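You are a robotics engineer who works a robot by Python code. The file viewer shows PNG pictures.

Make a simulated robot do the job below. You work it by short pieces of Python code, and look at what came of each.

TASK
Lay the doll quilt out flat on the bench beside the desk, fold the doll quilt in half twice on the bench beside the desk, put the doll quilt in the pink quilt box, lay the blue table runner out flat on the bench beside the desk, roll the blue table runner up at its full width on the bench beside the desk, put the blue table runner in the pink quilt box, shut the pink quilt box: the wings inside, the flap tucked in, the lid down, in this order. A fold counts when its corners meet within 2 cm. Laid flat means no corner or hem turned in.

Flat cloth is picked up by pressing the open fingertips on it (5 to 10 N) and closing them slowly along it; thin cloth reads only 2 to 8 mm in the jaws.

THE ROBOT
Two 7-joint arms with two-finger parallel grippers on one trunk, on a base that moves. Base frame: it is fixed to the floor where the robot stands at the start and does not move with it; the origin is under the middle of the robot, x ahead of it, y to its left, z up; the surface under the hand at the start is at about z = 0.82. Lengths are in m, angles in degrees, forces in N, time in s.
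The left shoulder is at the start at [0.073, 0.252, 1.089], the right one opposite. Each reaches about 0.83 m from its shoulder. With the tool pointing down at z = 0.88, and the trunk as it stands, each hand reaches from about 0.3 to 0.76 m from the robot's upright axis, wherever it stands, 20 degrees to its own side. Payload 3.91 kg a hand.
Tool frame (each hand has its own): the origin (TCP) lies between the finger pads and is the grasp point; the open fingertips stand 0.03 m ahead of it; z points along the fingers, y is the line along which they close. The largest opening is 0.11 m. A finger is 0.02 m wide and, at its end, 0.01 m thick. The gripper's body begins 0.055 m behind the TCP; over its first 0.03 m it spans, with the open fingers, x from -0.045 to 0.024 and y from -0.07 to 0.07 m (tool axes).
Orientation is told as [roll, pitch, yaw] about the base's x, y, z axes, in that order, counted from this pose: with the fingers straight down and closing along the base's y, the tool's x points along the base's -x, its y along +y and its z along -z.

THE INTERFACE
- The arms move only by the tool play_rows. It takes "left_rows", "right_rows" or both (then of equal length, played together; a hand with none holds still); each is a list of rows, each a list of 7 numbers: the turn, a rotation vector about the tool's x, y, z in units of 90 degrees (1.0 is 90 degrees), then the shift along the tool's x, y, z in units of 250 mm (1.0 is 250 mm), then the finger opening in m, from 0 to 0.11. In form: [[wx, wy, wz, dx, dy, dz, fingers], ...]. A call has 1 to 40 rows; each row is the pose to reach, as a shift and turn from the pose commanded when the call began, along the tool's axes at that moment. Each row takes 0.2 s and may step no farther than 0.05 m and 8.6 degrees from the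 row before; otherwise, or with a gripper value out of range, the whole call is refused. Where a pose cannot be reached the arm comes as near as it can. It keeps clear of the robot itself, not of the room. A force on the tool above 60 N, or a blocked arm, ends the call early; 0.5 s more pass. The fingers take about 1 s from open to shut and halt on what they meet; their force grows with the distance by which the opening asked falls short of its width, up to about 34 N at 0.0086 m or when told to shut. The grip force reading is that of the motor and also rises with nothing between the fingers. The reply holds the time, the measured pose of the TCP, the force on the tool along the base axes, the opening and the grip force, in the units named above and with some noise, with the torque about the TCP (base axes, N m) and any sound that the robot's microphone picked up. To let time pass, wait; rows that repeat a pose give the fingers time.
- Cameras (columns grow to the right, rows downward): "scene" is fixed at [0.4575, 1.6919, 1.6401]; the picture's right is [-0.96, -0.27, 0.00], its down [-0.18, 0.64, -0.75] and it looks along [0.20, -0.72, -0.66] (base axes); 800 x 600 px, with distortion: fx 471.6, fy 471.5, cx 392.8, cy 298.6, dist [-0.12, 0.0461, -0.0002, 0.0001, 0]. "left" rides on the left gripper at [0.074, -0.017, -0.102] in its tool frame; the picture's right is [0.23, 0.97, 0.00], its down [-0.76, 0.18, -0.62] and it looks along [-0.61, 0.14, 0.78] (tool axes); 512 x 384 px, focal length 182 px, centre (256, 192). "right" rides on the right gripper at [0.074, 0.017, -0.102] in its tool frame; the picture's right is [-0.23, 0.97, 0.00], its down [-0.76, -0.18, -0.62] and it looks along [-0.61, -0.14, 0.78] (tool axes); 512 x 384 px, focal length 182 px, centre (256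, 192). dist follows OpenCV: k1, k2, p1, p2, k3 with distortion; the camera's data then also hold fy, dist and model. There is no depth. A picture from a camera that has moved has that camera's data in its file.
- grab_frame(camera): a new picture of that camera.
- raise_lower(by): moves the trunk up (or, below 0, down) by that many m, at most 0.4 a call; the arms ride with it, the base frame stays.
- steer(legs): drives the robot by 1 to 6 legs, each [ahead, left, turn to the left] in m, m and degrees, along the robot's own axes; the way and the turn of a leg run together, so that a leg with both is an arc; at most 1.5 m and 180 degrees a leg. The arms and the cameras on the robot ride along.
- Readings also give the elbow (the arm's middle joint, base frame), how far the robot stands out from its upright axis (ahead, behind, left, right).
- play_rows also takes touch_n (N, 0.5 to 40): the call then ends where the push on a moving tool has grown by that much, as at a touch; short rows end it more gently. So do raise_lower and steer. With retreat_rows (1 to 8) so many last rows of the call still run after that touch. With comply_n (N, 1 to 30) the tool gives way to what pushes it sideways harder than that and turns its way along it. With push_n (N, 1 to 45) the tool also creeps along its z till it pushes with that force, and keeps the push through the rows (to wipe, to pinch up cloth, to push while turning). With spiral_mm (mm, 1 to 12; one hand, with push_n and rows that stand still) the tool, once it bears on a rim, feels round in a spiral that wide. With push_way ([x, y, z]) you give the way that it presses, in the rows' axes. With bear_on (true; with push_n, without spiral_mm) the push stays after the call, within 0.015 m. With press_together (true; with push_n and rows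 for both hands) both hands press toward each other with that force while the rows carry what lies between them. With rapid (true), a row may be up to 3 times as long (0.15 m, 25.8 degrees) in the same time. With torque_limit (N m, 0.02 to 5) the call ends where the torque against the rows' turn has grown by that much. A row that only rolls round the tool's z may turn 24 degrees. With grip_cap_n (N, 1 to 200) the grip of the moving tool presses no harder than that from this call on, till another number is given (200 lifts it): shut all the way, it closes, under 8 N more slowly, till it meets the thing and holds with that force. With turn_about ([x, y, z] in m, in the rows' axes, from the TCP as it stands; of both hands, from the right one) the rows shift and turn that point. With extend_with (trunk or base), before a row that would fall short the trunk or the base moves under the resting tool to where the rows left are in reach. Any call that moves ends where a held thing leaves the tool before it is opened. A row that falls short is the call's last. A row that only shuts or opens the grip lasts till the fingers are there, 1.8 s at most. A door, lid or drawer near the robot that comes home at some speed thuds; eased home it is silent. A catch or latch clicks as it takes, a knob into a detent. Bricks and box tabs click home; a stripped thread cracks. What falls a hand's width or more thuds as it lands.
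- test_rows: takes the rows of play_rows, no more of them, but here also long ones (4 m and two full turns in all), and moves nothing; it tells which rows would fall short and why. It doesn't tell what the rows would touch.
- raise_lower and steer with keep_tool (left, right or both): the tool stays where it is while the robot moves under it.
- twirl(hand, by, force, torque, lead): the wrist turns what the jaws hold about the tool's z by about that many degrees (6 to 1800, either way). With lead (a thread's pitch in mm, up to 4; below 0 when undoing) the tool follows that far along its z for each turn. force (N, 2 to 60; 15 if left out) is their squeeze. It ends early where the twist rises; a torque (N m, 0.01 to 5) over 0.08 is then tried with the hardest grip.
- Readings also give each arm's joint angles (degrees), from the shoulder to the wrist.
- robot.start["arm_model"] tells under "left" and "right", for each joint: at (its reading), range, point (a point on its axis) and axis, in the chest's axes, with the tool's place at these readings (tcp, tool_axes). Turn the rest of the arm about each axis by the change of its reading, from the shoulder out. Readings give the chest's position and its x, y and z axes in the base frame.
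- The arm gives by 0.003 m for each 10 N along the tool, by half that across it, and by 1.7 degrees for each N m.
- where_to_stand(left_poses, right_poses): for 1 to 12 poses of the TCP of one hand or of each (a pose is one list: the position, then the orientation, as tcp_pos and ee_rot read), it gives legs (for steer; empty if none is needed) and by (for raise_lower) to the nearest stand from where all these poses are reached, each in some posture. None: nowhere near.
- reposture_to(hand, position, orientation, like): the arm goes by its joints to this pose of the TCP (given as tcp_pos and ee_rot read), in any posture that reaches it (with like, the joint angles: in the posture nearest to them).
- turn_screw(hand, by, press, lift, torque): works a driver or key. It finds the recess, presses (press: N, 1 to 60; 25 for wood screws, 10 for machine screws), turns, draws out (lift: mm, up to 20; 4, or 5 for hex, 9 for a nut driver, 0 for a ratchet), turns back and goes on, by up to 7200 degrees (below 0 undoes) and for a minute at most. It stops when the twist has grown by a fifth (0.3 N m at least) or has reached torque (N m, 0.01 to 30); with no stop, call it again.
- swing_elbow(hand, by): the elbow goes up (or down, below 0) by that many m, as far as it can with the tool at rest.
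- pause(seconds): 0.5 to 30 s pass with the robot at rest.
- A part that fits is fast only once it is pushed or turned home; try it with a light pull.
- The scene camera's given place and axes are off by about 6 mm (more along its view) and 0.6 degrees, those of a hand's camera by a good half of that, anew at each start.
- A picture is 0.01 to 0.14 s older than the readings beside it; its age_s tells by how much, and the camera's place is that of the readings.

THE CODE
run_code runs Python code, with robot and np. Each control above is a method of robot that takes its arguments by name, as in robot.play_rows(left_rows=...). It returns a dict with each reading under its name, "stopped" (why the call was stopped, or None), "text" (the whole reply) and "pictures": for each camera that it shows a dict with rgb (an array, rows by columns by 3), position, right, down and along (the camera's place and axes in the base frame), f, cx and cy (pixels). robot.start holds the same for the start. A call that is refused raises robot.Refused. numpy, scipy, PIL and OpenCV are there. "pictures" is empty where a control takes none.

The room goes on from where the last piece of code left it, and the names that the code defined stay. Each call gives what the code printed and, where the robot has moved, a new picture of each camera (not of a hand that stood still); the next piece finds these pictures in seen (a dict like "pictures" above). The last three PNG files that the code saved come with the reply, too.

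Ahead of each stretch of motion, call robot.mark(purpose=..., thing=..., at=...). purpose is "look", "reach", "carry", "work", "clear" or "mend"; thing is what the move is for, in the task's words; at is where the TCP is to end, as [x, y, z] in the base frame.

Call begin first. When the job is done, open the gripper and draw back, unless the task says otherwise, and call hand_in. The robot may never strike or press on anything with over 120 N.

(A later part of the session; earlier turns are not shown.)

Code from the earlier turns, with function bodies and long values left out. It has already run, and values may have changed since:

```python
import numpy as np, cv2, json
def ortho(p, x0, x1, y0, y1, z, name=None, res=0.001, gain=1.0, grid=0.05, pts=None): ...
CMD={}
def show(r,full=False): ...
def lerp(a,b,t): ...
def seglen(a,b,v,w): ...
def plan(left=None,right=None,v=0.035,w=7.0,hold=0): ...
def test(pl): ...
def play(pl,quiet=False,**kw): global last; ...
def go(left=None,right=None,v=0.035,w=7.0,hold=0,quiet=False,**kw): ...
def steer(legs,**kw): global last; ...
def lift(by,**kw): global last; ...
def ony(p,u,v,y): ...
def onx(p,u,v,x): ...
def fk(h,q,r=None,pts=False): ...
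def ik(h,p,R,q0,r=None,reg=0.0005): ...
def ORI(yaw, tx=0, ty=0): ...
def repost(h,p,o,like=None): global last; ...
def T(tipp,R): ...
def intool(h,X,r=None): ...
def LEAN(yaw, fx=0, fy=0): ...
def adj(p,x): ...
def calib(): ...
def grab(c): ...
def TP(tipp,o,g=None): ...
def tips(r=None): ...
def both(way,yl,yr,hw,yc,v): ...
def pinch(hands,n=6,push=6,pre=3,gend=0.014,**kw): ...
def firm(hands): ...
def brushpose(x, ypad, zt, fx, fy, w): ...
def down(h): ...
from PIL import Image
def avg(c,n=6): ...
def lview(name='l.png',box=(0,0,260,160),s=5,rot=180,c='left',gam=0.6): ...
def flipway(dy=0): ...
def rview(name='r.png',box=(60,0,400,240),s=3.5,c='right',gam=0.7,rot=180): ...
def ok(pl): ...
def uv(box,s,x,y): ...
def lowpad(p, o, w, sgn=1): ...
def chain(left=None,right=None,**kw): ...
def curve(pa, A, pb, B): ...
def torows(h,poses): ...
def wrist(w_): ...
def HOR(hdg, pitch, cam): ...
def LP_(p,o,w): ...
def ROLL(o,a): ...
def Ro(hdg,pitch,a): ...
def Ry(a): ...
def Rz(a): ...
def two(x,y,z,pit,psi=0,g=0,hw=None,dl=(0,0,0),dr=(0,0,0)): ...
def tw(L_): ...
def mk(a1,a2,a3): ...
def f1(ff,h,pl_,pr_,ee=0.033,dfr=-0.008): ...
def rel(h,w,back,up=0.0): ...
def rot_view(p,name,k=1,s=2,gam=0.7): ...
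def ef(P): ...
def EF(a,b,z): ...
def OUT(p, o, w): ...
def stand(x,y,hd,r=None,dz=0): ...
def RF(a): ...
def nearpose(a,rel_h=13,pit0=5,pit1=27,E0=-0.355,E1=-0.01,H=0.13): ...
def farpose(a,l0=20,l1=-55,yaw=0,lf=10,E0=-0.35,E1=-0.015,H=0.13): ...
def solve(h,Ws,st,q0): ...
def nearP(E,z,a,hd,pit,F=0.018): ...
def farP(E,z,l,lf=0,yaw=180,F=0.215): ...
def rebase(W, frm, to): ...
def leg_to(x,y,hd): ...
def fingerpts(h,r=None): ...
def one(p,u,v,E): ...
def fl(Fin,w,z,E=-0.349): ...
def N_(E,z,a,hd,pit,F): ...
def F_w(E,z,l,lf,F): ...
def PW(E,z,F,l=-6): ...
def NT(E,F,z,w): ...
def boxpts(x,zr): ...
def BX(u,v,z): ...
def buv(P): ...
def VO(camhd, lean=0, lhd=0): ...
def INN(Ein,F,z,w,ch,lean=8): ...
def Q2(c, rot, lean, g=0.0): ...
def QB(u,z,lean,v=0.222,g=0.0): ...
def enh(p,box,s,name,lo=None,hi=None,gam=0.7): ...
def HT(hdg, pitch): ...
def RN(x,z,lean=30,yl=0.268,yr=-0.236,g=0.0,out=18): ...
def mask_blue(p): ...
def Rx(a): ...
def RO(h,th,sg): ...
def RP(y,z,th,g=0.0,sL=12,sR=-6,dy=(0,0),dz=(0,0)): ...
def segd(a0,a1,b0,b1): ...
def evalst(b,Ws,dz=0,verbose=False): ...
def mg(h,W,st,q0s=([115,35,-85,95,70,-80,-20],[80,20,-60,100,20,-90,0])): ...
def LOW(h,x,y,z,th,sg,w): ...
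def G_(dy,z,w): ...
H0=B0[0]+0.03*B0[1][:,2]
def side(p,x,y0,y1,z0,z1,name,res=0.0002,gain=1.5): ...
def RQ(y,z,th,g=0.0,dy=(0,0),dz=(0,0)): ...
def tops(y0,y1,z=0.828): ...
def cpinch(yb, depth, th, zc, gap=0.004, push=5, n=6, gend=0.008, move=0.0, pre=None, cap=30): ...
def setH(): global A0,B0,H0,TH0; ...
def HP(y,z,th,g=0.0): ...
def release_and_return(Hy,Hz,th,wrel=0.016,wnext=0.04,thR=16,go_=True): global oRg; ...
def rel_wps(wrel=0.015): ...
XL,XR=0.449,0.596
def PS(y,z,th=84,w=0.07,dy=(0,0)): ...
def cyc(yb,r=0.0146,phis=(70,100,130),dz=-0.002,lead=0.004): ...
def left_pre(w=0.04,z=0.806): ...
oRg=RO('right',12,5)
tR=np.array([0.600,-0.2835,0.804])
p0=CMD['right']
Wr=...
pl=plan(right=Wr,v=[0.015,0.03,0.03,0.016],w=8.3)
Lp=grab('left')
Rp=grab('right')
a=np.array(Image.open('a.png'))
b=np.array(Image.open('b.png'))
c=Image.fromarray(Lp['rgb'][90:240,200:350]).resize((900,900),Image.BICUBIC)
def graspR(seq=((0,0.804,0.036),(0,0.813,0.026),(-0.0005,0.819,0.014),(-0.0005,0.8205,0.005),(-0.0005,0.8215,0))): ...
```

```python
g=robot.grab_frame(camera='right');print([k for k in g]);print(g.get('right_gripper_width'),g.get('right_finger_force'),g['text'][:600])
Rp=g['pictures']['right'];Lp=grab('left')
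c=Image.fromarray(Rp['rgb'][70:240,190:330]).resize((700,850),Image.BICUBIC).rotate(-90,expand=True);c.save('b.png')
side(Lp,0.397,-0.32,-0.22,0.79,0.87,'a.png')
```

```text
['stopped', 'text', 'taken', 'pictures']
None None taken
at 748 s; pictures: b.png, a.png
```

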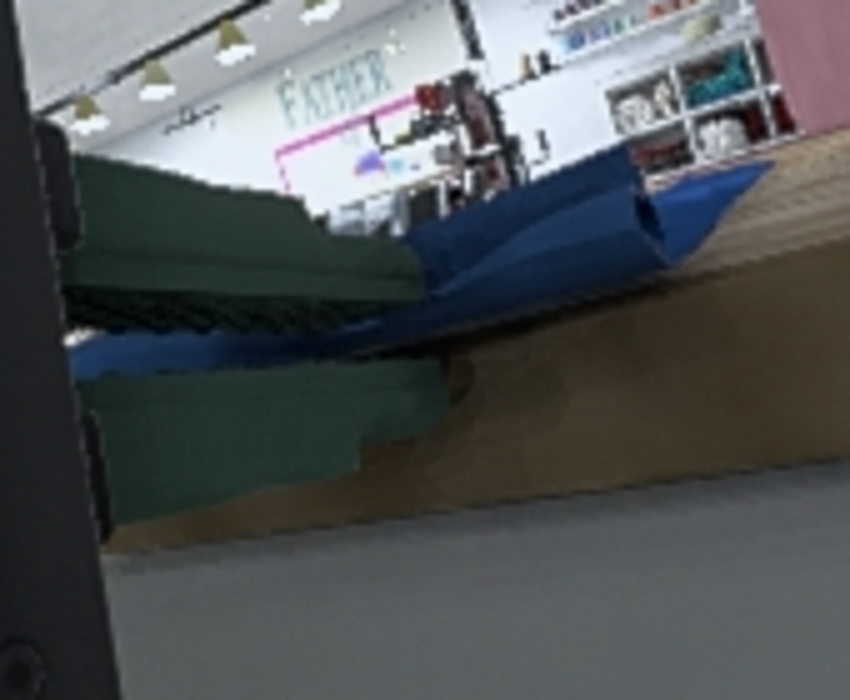

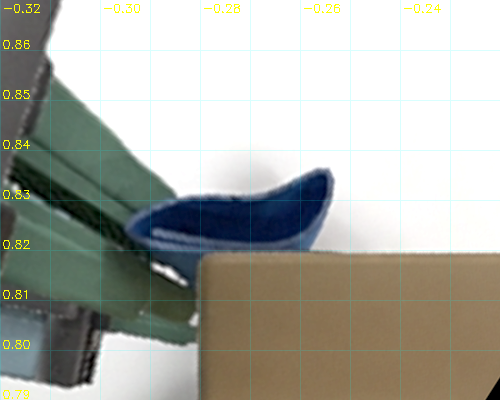

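```python
setH();print(H0,TH0)
yh=-0.2510
def arc(lst): return [HP(yh-rr*np.cos(np.radians(a)),0.823+rr*np.sin(np.radians(a)),th) for a,rr,th in lst]
W=arc([(22,.034,28),(50,.035,52),(80,.036,78),(110,.037,104)])
robot.mark(purpose='work',thing='blue table runner',at=[float(x) for x in W[-1][1][0]])
pl=plan(left=[w[0] for w in W],right=[w[1] for w in W],v=0.012,w=7.5);print(len(pl['left']))
if ok(pl): r=play(pl)
Lp=grab('left');Rp=grab('right')
side(Lp,0.397,-0.30,-0.18,0.80,0.89,'a.png');side(Rp,0.647,-0.30,-0.18,0.80,0.89,'b.png')
Image.fromarray(np.concatenate([np.array(Image.open('a.png')),np.array(Image.open('b.png'))],1)).save('prof.png')
```

```text
[ 0.6    -0.284   0.8215] 12.000000000000012
15
every row is in reach
t 752.2 stopped: None
  left [0.4228, -0.232, 0.8747] [-52.5, -64.5, 49.9] F [0.3, 0.0, 0.9] w 0.0027 gf 34.0 q [55.5, 18.8, -97.2, 108.9, -35.9, -46.2, 101.7]
  right [0.5975, -0.2306, 0.8863] [14.3, 4.9, -178.4] F [0.1, -0.9, 0.2] w 0.0028 gf 34.5 q [109.1, 31.8, -121.4, 92.7, 89.8, -75.1, -76.2]
  | left joints allow a turn about the tool's z of: [330.0, -150.0]
  | right joints allow a turn about the tool's z of: [250.0, -90.0]
  | stops so far: 1
at 752 s; pictures: scene, right, left, a.png, b.png, prof.png
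```

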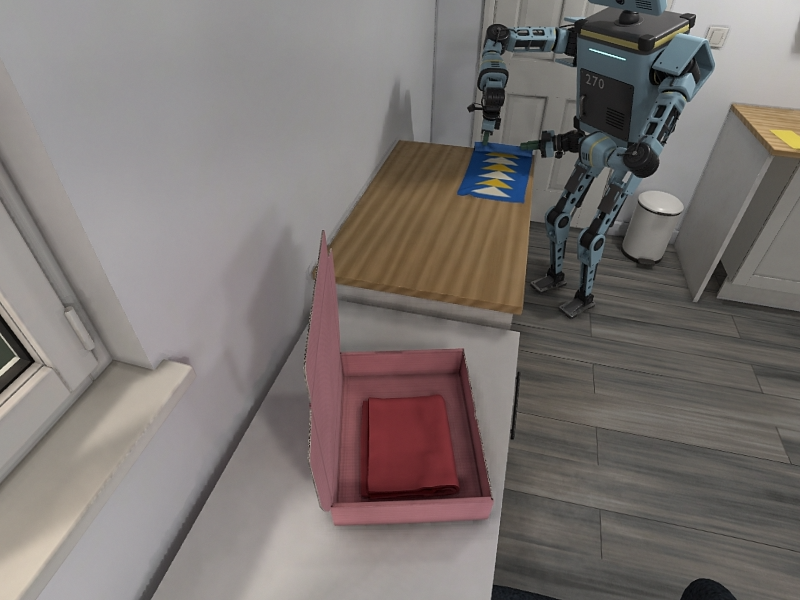

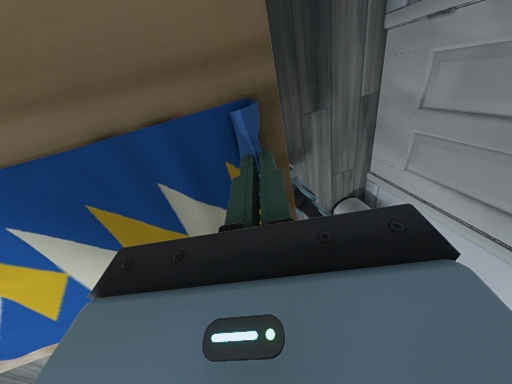

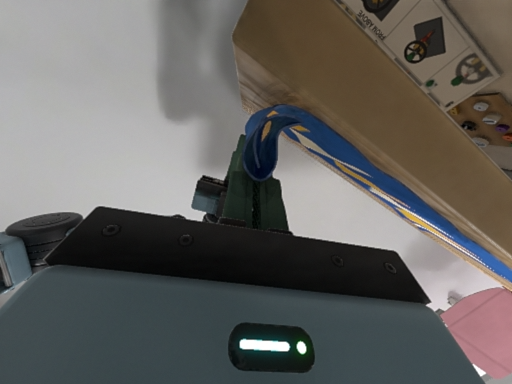

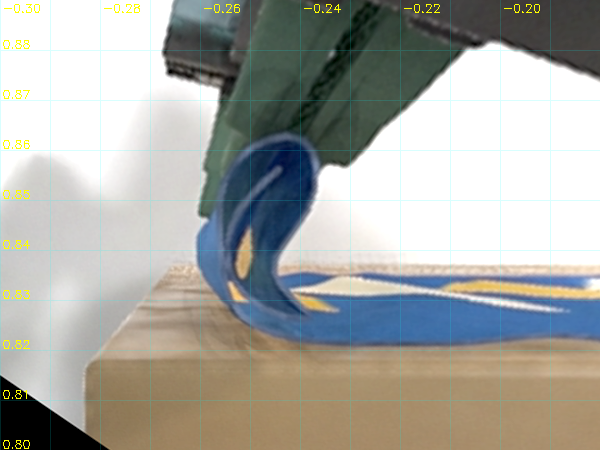

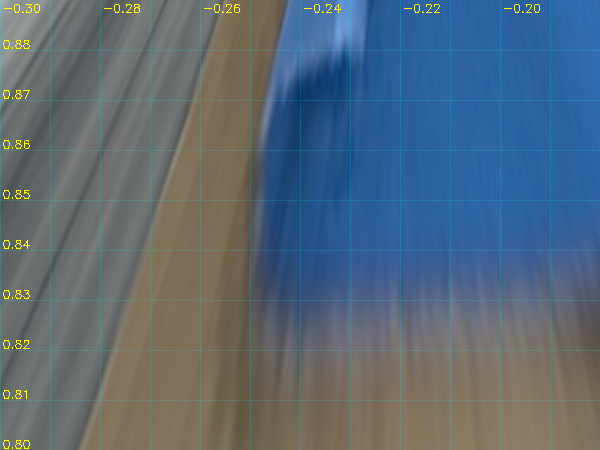

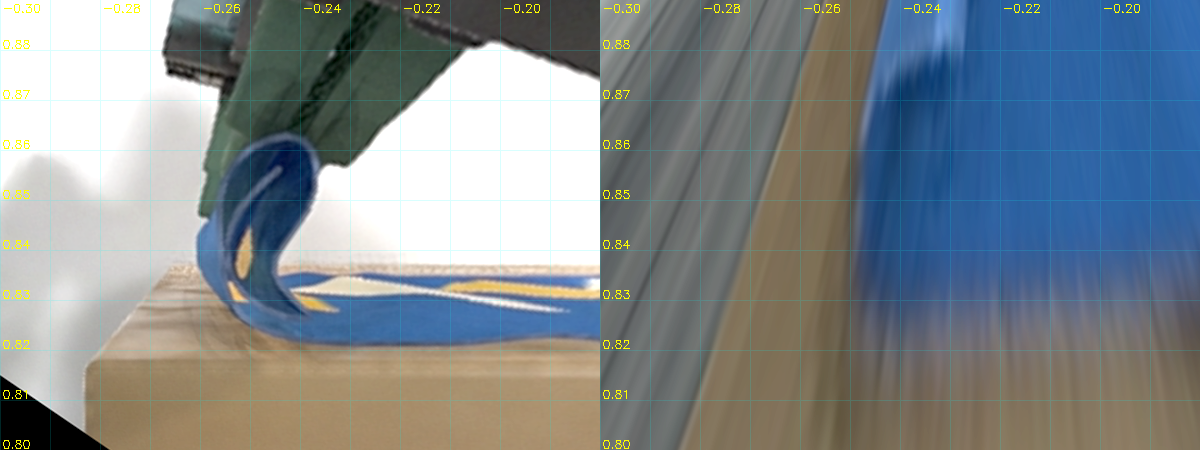

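```python
W=arc([(130,.039,122),(150,.038,135)])
pl=plan(left=[w[0] for w in W],right=[w[1] for w in W],v=0.010,w=7.0);print(len(pl['left']))
if ok(pl): r=play(pl)
Lp=grab('left');Rp=grab('right')
side(Lp,0.397,-0.30,-0.18,0.80,0.89,'a.png');side(Rp,0.647,-0.30,-0.18,0.80,0.89,'b.png')
Image.fromarray(np.concatenate([np.array(Image.open('a.png')),np.array(Image.open('b.png'))],1)).save('prof.png')
import os;os.remove('a.png');os.remove('b.png')
```

```text
6
every row is in reach
t 754.0 stopped: None
  left [0.4222, -0.2031, 0.8522] [-77.2, -37.1, 69.8] F [0.7, 0.0, 0.6] w 0.0027 gf 33.5 q [43.2, 23.3, -81.7, 102.5, -45.9, -21.5, 131.5]
  right [0.5973, -0.1972, 0.8637] [45.5, 3.4, -176.4] F [-0.5, -0.5, 2.3] w 0.0028 gf 33.8 q [97.0, 5.1, -125.0, 49.1, 100.1, -102.4, -94.8]
  | left joints allow a turn about the tool's z of: [360.0, -170.0]
  | right joints allow a turn about the tool's z of: [270.0, -70.0]
  | stops so far: 1
at 754 s; pictures: scene, right, left, prof.png
```

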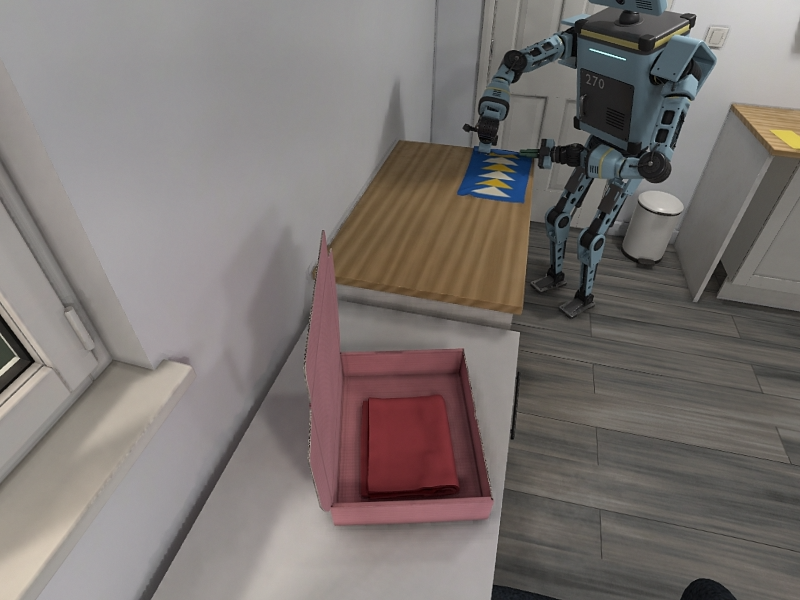

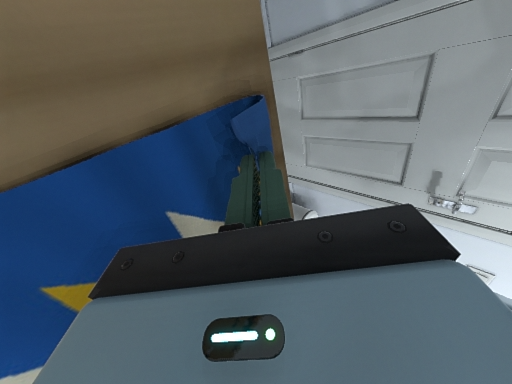

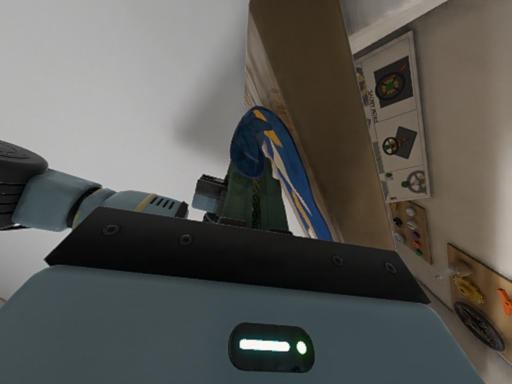

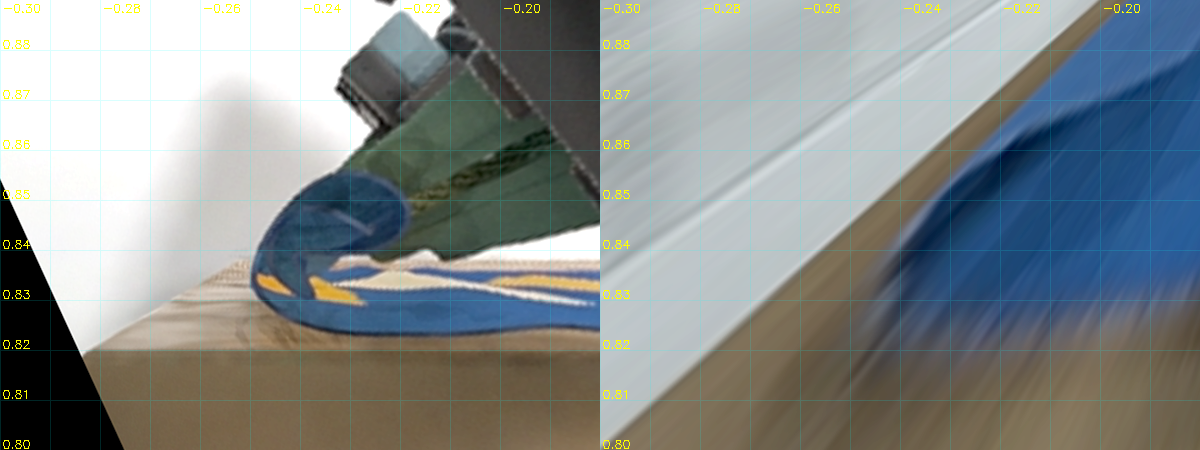

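```python
def prof(y0,y1,z0=0.81,z1=0.875,x=0.397,n=5,cam='left',name='prof.png',gain=2.3,res=0.0001):
    ps=[grab(cam) for i in range(n)];p=dict(ps[0]);p['rgb']=np.mean([q['rgb'].astype(float) for q in ps],0).astype(np.uint8)
    side(p,x,y0,y1,z0,z1,name,res=res,gain=gain);return p
Lp=prof(-0.27,-0.18)
```

```text
at 754 s; pictures: prof.png
```

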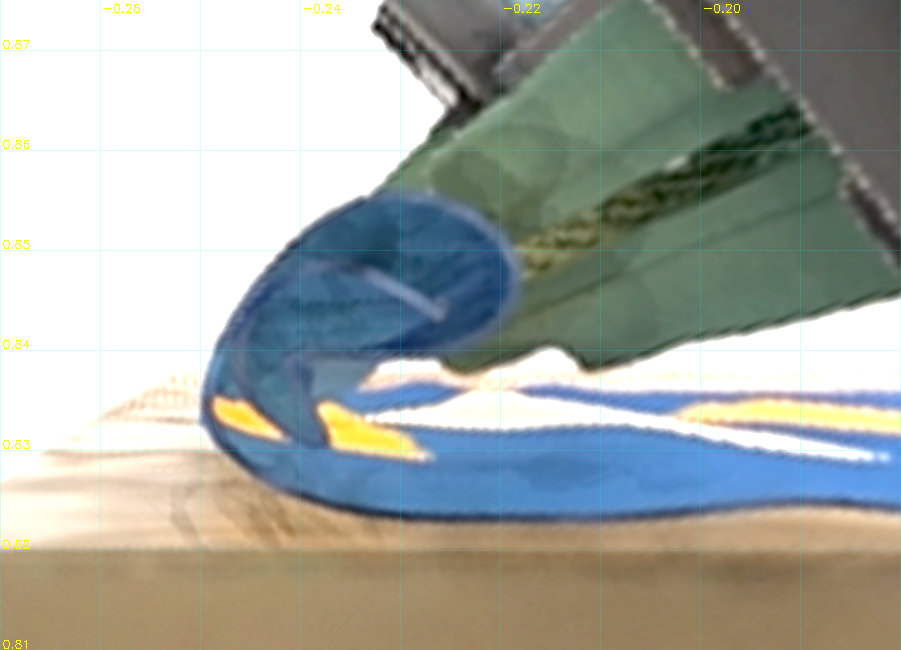

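```python
W=[HP(-0.213,0.842,137),HP(-0.207,0.839,138)]
pl=plan(left=[w[0] for w in W],right=[w[1] for w in W],v=0.004,w=7.0);print(len(pl['left']))
if ok(pl): r=play(pl)
Lp=prof(-0.27,-0.18)
```

```text
4
every row is in reach
t 755.2 stopped: None
  left [0.4223, -0.1933, 0.8487] [-78.6, -34.4, 70.7] F [0.7, -0.4, -0.2] w 0.0026 gf 34.5 q [40.6, 23.7, -77.7, 101.1, -48.1, -16.8, 134.6]
  right [0.5968, -0.1847, 0.8597] [48.1, 3.3, -175.9] F [-0.4, -0.3, 0.0] w 0.0028 gf 34.2 q [93.8, -0.4, -125.8, 37.9, 99.2, -105.5, -100.1]
  | left joints allow a turn about the tool's z of: [360.0, -180.0]
  | right joints allow a turn about the tool's z of: [270.0, -70.0]
  | stops so far: 1
at 755 s; pictures: scene, right, left, prof.png
```

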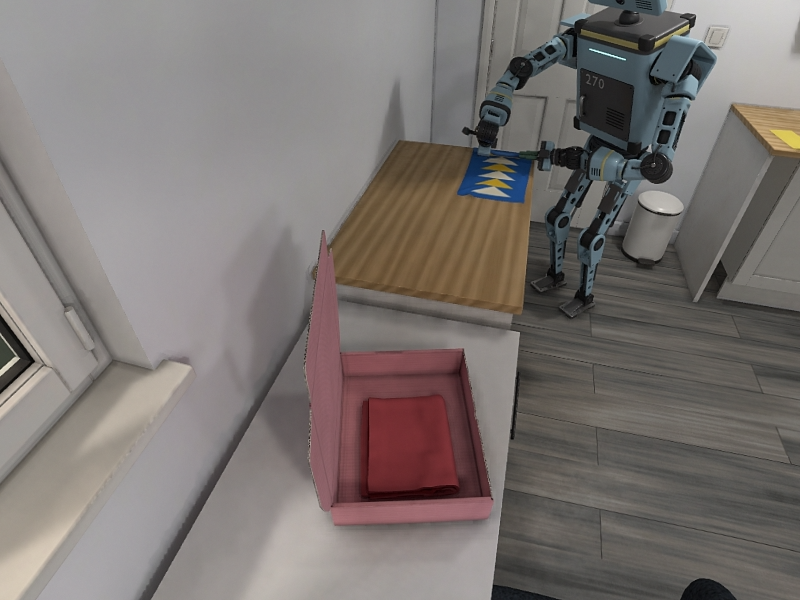

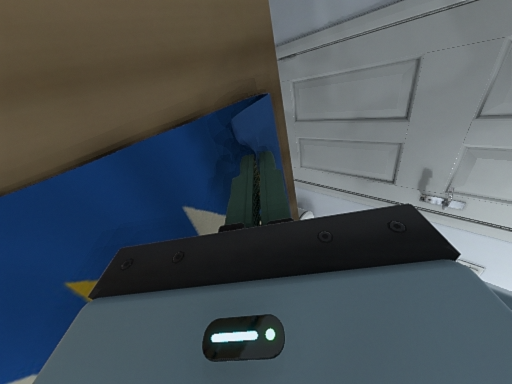

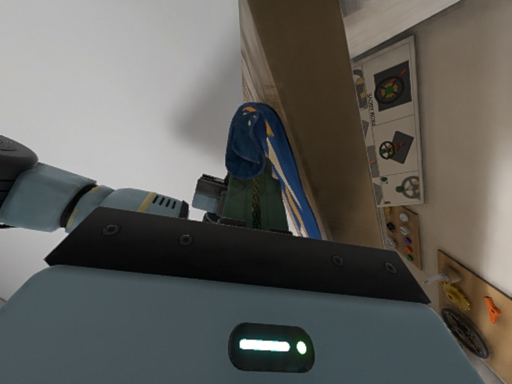

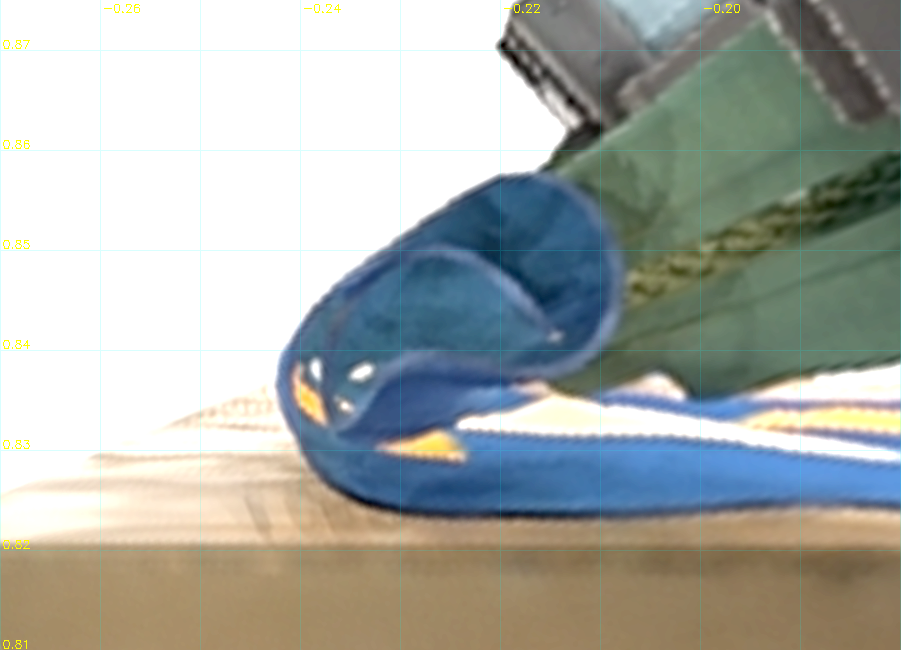

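```python
Wl,Wr=rel_wps()
print([np.round(w[0],4) for w in Wl],[np.round(w[0],4) for w in Wr])
robot.mark(purpose='clear',thing='blue table runner',at=[float(x) for x in Wr[-1][0]])
pl=plan(left=Wl,right=Wr,v=[0.003,0.012],w=7.0);print(len(pl['left']))
if ok(pl): r=play(pl)
Lp=prof(-0.27,-0.18)
```

```text
[array([ 0.4232, -0.1961,  0.855 ]), array([ 0.3732, -0.1821,  0.8643])] [array([ 0.5974, -0.1891,  0.8638]), array([ 0.5949, -0.1677,  0.884 ])]
8
every row is in reach
t 757.6 stopped: None
  left [0.3724, -0.1835, 0.8648] [-78.6, -34.5, 70.8] F [0.0, 0.1, 0.7] w 0.0171 gf 0.0 q [39.0, 32.2, -78.8, 111.3, -48.5, -19.4, 134.7]
  right [0.5953, -0.1671, 0.885] [48.0, 3.4, -176.0] F [0.6, -0.1, -0.1] w 0.0189 gf 0.0 q [95.3, -2.7, -124.4, 34.7, 99.1, -108.5, -101.9]
  | left joints allow a turn about the tool's z of: [360.0, -180.0]
  | right joints allow a turn about the tool's z of: [270.0, -70.0]
  | stops so far: 1
at 758 s; pictures: scene, right, left, prof.png
```

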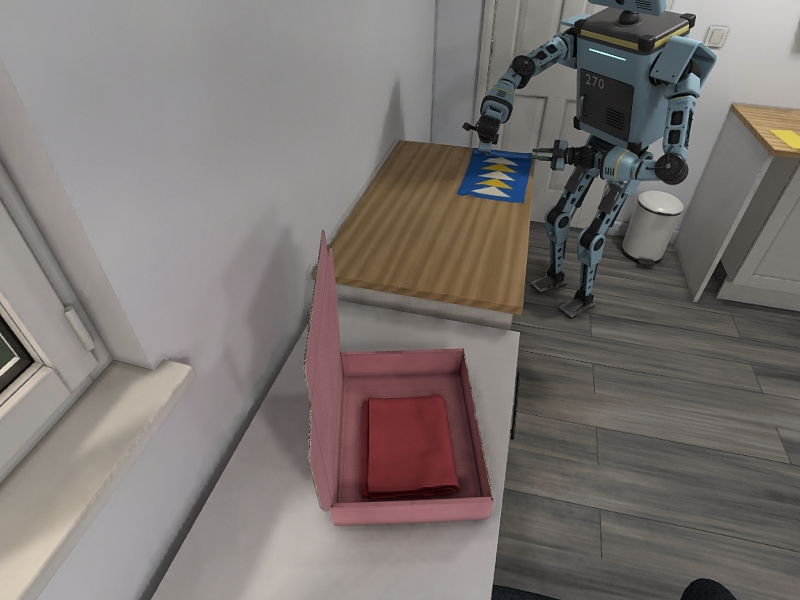

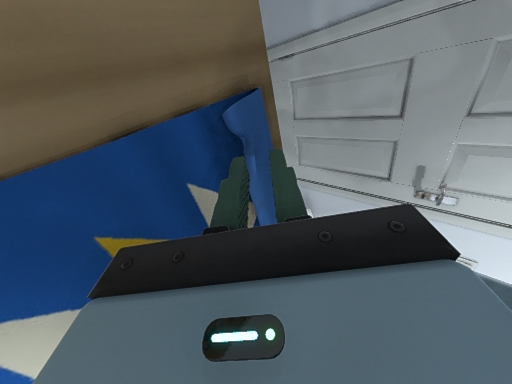

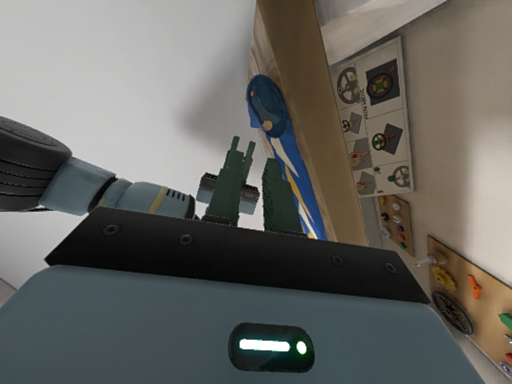

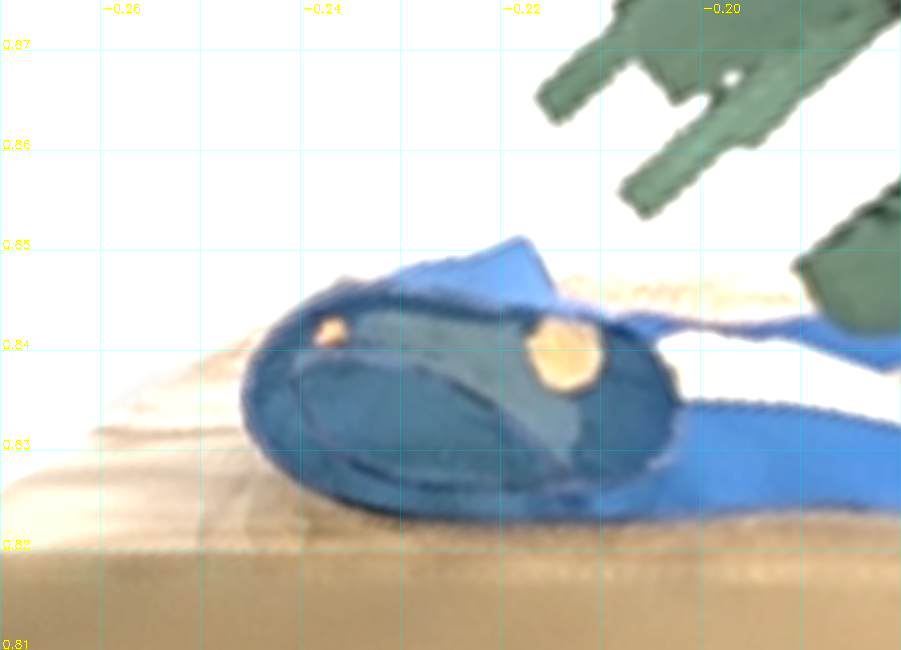

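```python
Rp=grab('right');Sp=avg('scene') if False else grab('scene')
c=Image.fromarray(Rp['rgb'][70:240,190:330]).resize((700,850),Image.BICUBIC);c=Image.fromarray((np.clip(np.array(c)/255*2.0,0,1)**0.8*255).astype(np.uint8));c.save('b.png')
c=Image.fromarray(Sp['rgb'][130:215,450:560]).resize((1100,850),Image.BICUBIC);c.save('a.png')
print(Rp['position'],tips())
```

```text
[ 0.6592 -0.0986  0.9705] {'left': array([ 0.4013, -0.19  ,  0.8599]), 'right': array([ 0.598 , -0.1893,  0.865 ])}
at 758 s; pictures: b.png, a.png
```

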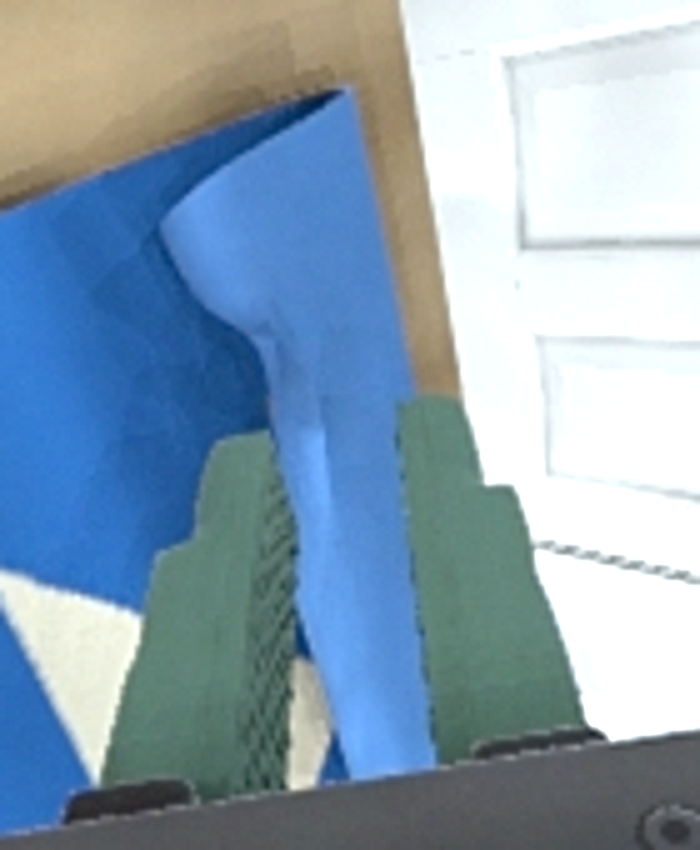

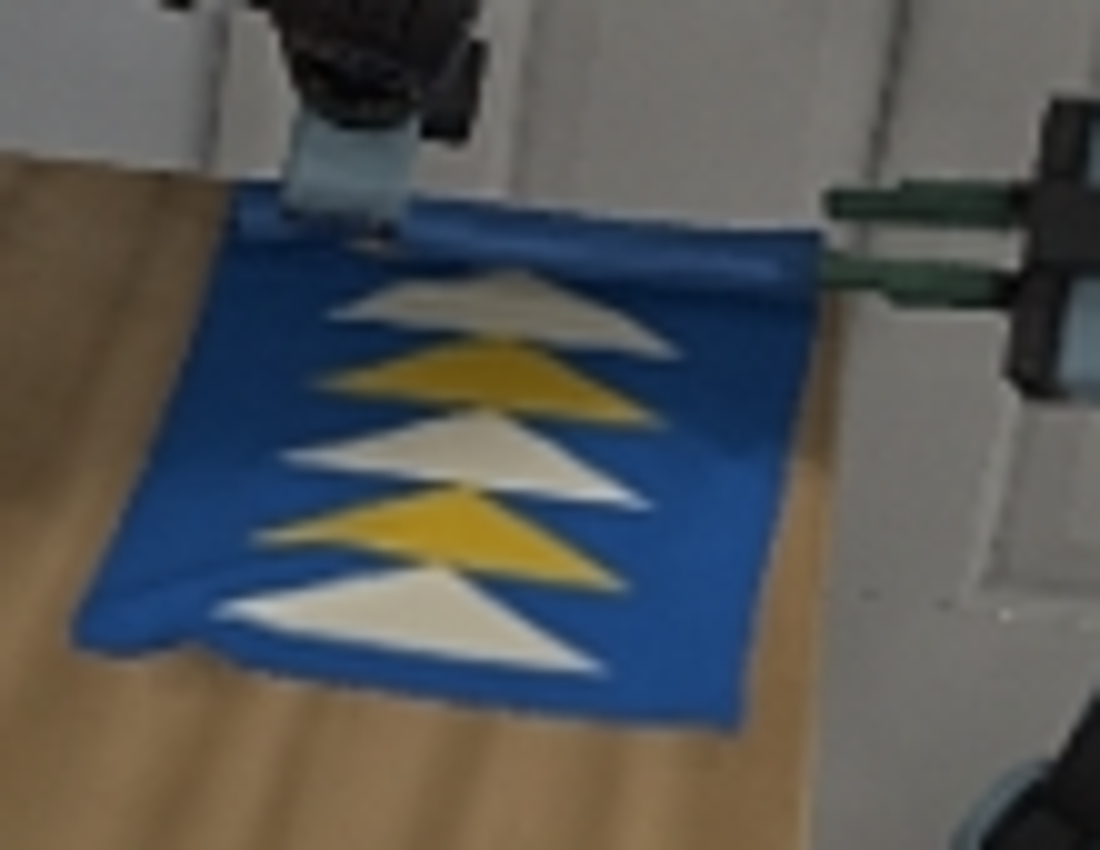

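```python
ZB=0.8204
XG={'left':0.452,'right':0.590};SG={'left':74,'right':5}
def GB(h,yB,zB,th,w,x=None):
    # deepest tip corner of the back finger's pad at (yB,zB)
    o=RO(h,th,SG[h]);n=np.array([0,np.sin(np.radians(th)),np.cos(np.radians(th))]);d=np.array([0,np.cos(np.radians(th)),-np.sin(np.radians(th))])
    ex=o[:,0]*np.sign(o[:,0]@d)
    c=np.array([0,yB,zB])-0.009*ex+n*w/2;c[0]=XG[h] if x is None else x
    return TP(c,o,w)
def GC(h,y,z,th,w,x=None):
    n=np.array([np.sin(np.radians(th)),np.cos(np.radians(th))]);return GB(h,y-n[0]*w/2,z-n[1]*w/2,th,w,x)
def lowest(wp):
    p,o,w=wp
    f=min((p+o@[sx*0.01,sy*(w/2+0.01),0.03])[2] for sx in(1,-1) for sy in(1,-1))
    b=[p+o@[x,y,-0.055] for x in(-0.045,0.024) for y in(-0.07,0.07)]
    b=min(b,key=lambda q:q[2]);return round(f,4),np.round(b,3)
for h in XG:
    print(h,lowest(GB(h,-0.25,0.8275,60,0.046)),lowest(GC(h,-0.2,0.836,140,0.0)))
Wl=[GC('left',-0.212,0.868,110,0.03,x=0.425),GB('left',-0.262,0.852,60,0.048)]
Wr=[GC('right',-0.215,0.878,105,0.03),GB('right',-0.262,0.852,60,0.048)]
robot.mark(purpose='reach',thing='blue table runner',at=[float(x) for x in GB('right',-0.25,0.8275,60,0.046)[0]])
pl=plan(left=Wl,right=Wr,v=0.025,w=8.3);print(len(pl['left']))
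if ok(pl): r=play(pl)
Lp=prof(-0.28,-0.19);Rp=grab('right')
```

```text
left (np.float64(0.8217), array([ 0.364, -0.295,  0.812])) (np.float64(0.8277), array([ 0.364, -0.148,  0.788]))
right (np.float64(0.8224), array([ 0.538, -0.331,  0.875])) (np.float64(0.8283), array([ 0.538, -0.093,  0.835]))
12
every row is in reach
t 760.7 stopped: None
  left [0.4213, -0.2504, 0.8784] [64.1, -56.6, -59.5] F [0.0, -1.1, -0.1] w 0.048 gf 0.1 q [62.0, 8.4, -109.6, 107.0, -37.1, -72.8, 62.5]
  right [0.5862, -0.2563, 0.8913] [-30.0, 4.2, 177.9] F [-0.2, 1.0, 0.7] w 0.0481 gf 0.1 q [104.1, 60.7, -119.8, 118.8, 51.5, -37.6, -58.3]
  | left joints allow a turn about the tool's z of: [140.0, -150.0]
  | right joints allow a turn about the tool's z of: [250.0, -130.0]
  | stops so far: 1
at 761 s; pictures: scene, right, left, prof.png
```

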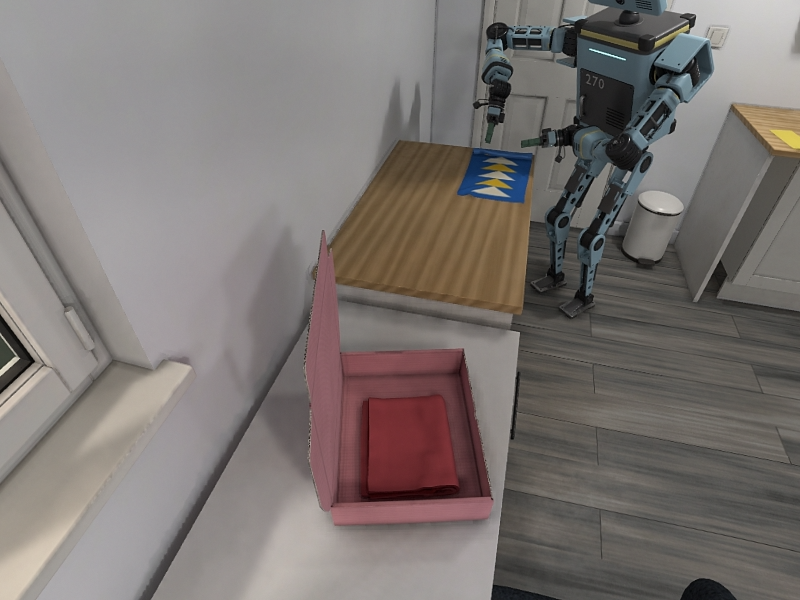

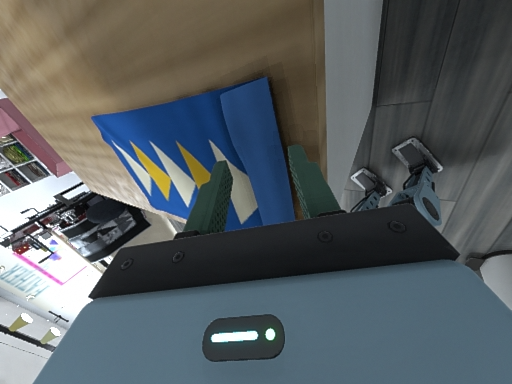

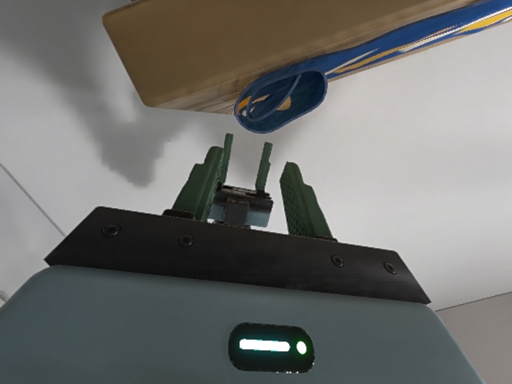

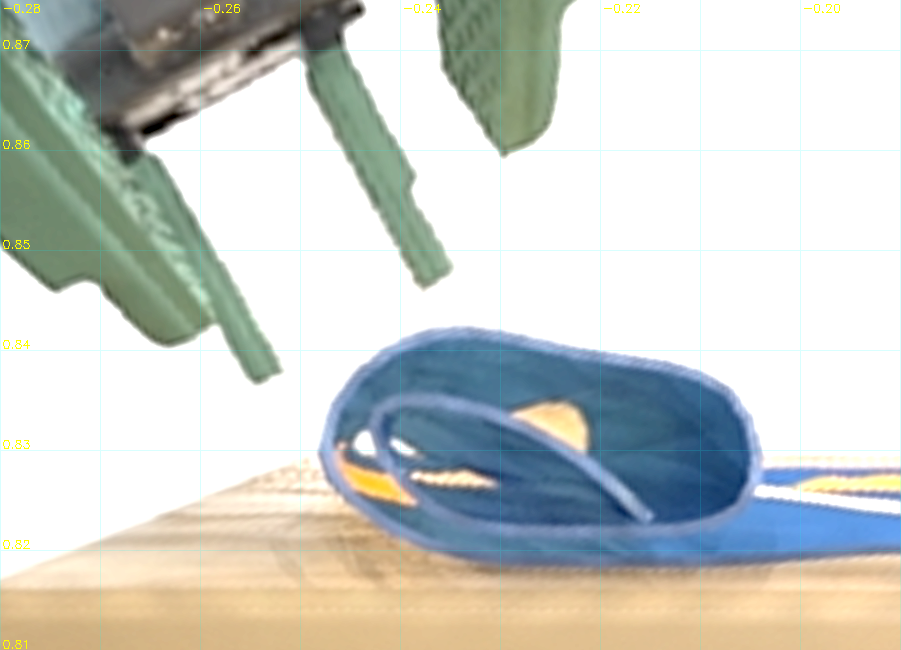

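```python
a=ortho(Rp,0.50,0.68,-0.30,-0.16,0.830,None,res=0.0002,gain=1.7,grid=0.01)
Image.fromarray(a).save('a.png');print(Rp['position'])
```

```text
[ 0.6542 -0.3237  0.9772]
at 761 s; pictures: a.png
```

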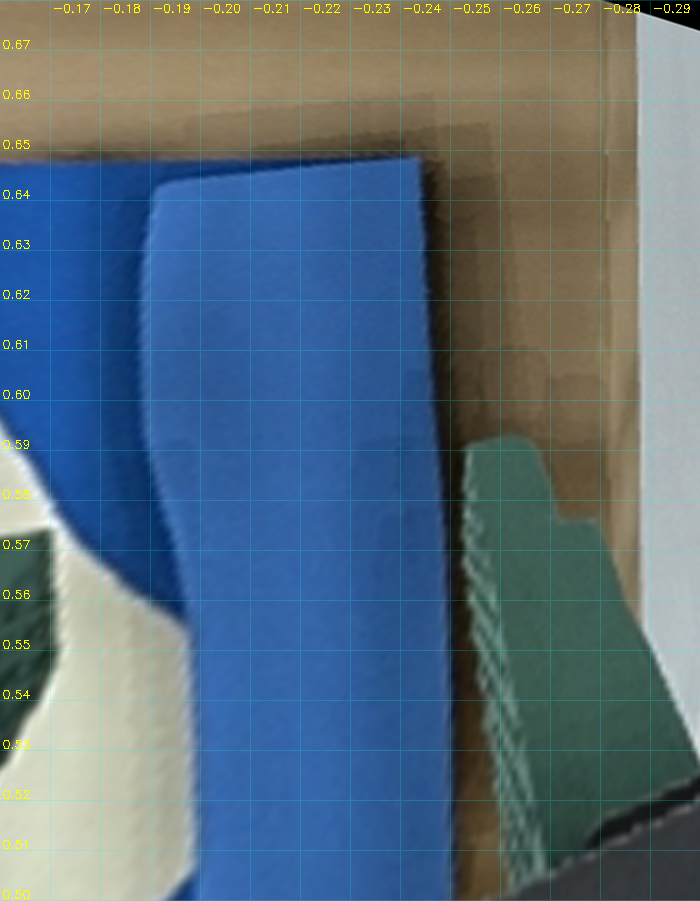

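```python
def straddle(yb,wend=0.005,dz=0.0):
    S=[(-0.0045,0.8283,55,0.040),(0.001,0.8278,60,0.030),(0.007,0.829+dz,66,0.021),(0.014,0.8315+dz,72,0.012),(0.020,0.833+dz,78,wend)]
    return {h:[GB(h,yb[h]+dy,z,th,w) for dy,z,th,w in S] for h in('left','right')}
W=straddle({'left':-0.2475,'right':-0.2475})
print([lowest(w)[0] for w in W['left']],[lowest(w)[0] for w in W['right']])
pl=plan(left=W['left'],right=W['right'],v=[0.010,0.003,0.004,0.004,0.004],hold=1);print(len(pl['left']))
if ok(pl): r=play(pl)
Lp=prof(-0.28,-0.19);Rp=grab('right')
c=Image.fromarray(Rp['rgb'][70:240,190:330]).resize((700,850),Image.BICUBIC);c=Image.fromarray((np.clip(np.array(c)/255*2.0,0,1)**0.8*255).astype(np.uint8));c.save('b.png')
```

```text
[np.float64(0.8218), np.float64(0.822), np.float64(0.8241), np.float64(0.8275), np.float64(0.83)] [np.float64(0.8225), np.float64(0.8227), np.float64(0.8249), np.float64(0.8283), np.float64(0.8308)]
12
every row is in reach
t 763.5 stopped: None
  left [0.4216, -0.2292, 0.8497] [37.5, -70.1, -35.7] F [0.5, -0.4, 1.8] w 0.0052 gf 0.8 q [60.1, 13.7, -107.1, 104.5, -39.0, -60.5, 80.9]
  right [0.5875, -0.2326, 0.8641] [-11.9, 4.8, 179.2] F [-0.5, 0.6, 1.4] w 0.005 gf 2.3 q [106.8, 45.1, -122.6, 107.4, 69.0, -50.3, -64.1]
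  | left joints allow a turn about the tool's z of: [290.0, -150.0]
  | right joints allow a turn about the tool's z of: [250.0, -110.0]
  | stops so far: 1
at 764 s; pictures: scene, right, left, prof.png, b.png
```

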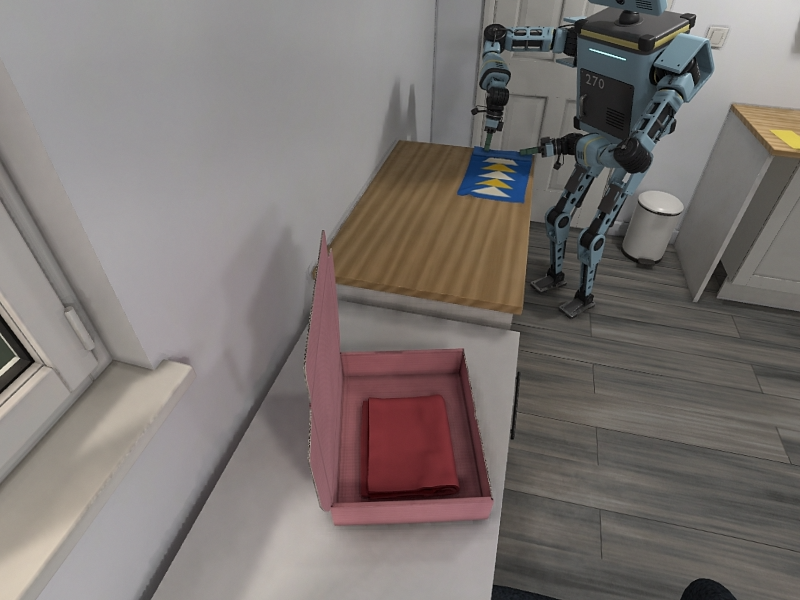

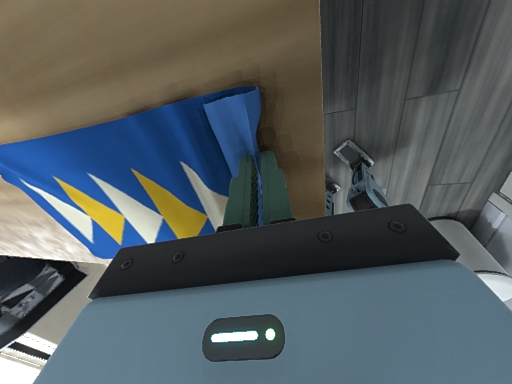

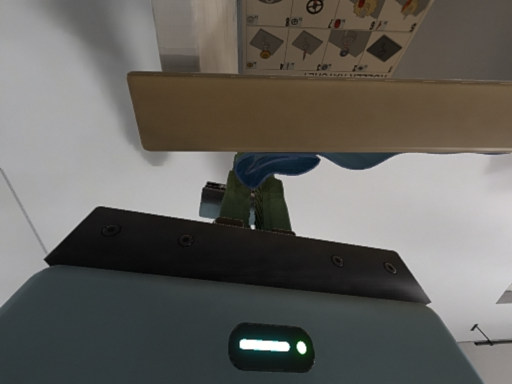

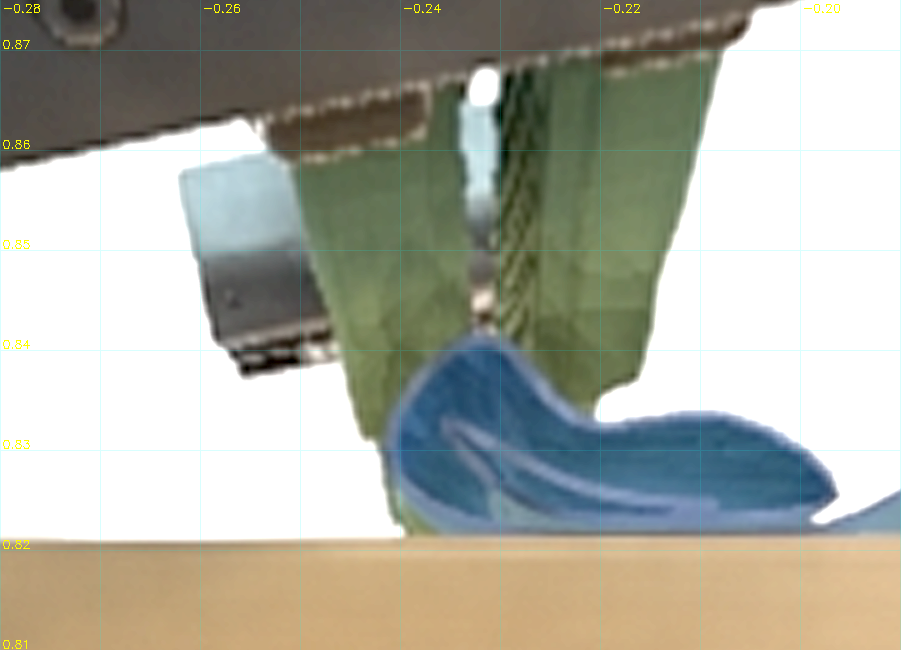

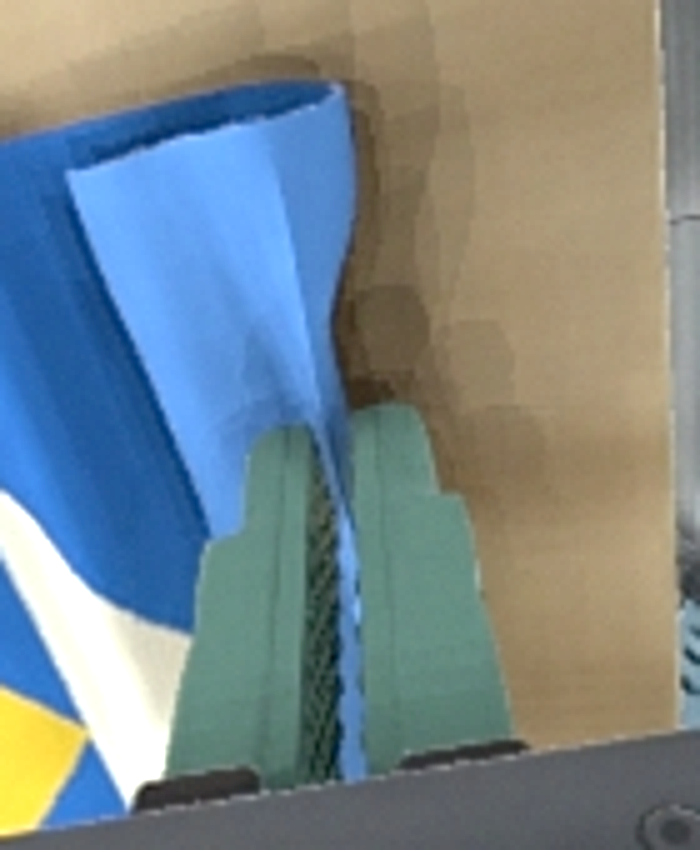

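```python
setH();print(H0,TH0)
yh=-0.238
W=[HP(H0[1],H0[2],78),HP(H0[1]-0.001,H0[2]+0.0005,77),HP(-0.248,0.8345,70),HP(-0.268,0.836,66)]+arc([(50,.035,74),(80,.036,90),(108,.037,108)])
robot.mark(purpose='work',thing='blue table runner',at=[float(x) for x in HP(-0.205,0.839,138)[1][0]])
pl=plan(left=[w[0] for w in W],right=[w[1] for w in W],v=[0.001,0.0006,0.010,0.010,0.010,0.010,0.010],w=7.5);print(len(pl['left']))
if ok(pl): r=play(pl)
Lp=prof(-0.28,-0.19)
```

```text
[ 0.59   -0.2252  0.8343] 78.00000000000001
18
every row is in reach
t 767.8 stopped: None
  left [0.4218, -0.2206, 0.8713] [-49.5, -65.9, 47.3] F [-0.1, -0.3, -0.2] w 0.0029 gf 27.4 q [56.0, 19.9, -97.2, 108.8, -35.9, -45.7, 100.9]
  right [0.5876, -0.2173, 0.8862] [18.5, 4.6, -178.3] F [0.2, 0.4, 0.1] w 0.0028 gf 30.0 q [109.4, 26.0, -123.6, 87.8, 94.7, -77.1, -77.0]
  | left joints allow a turn about the tool's z of: [320.0, -160.0]
  | right joints allow a turn about the tool's z of: [250.0, -90.0]
  | stops so far: 1
at 768 s; pictures: scene, right, left, prof.png
```

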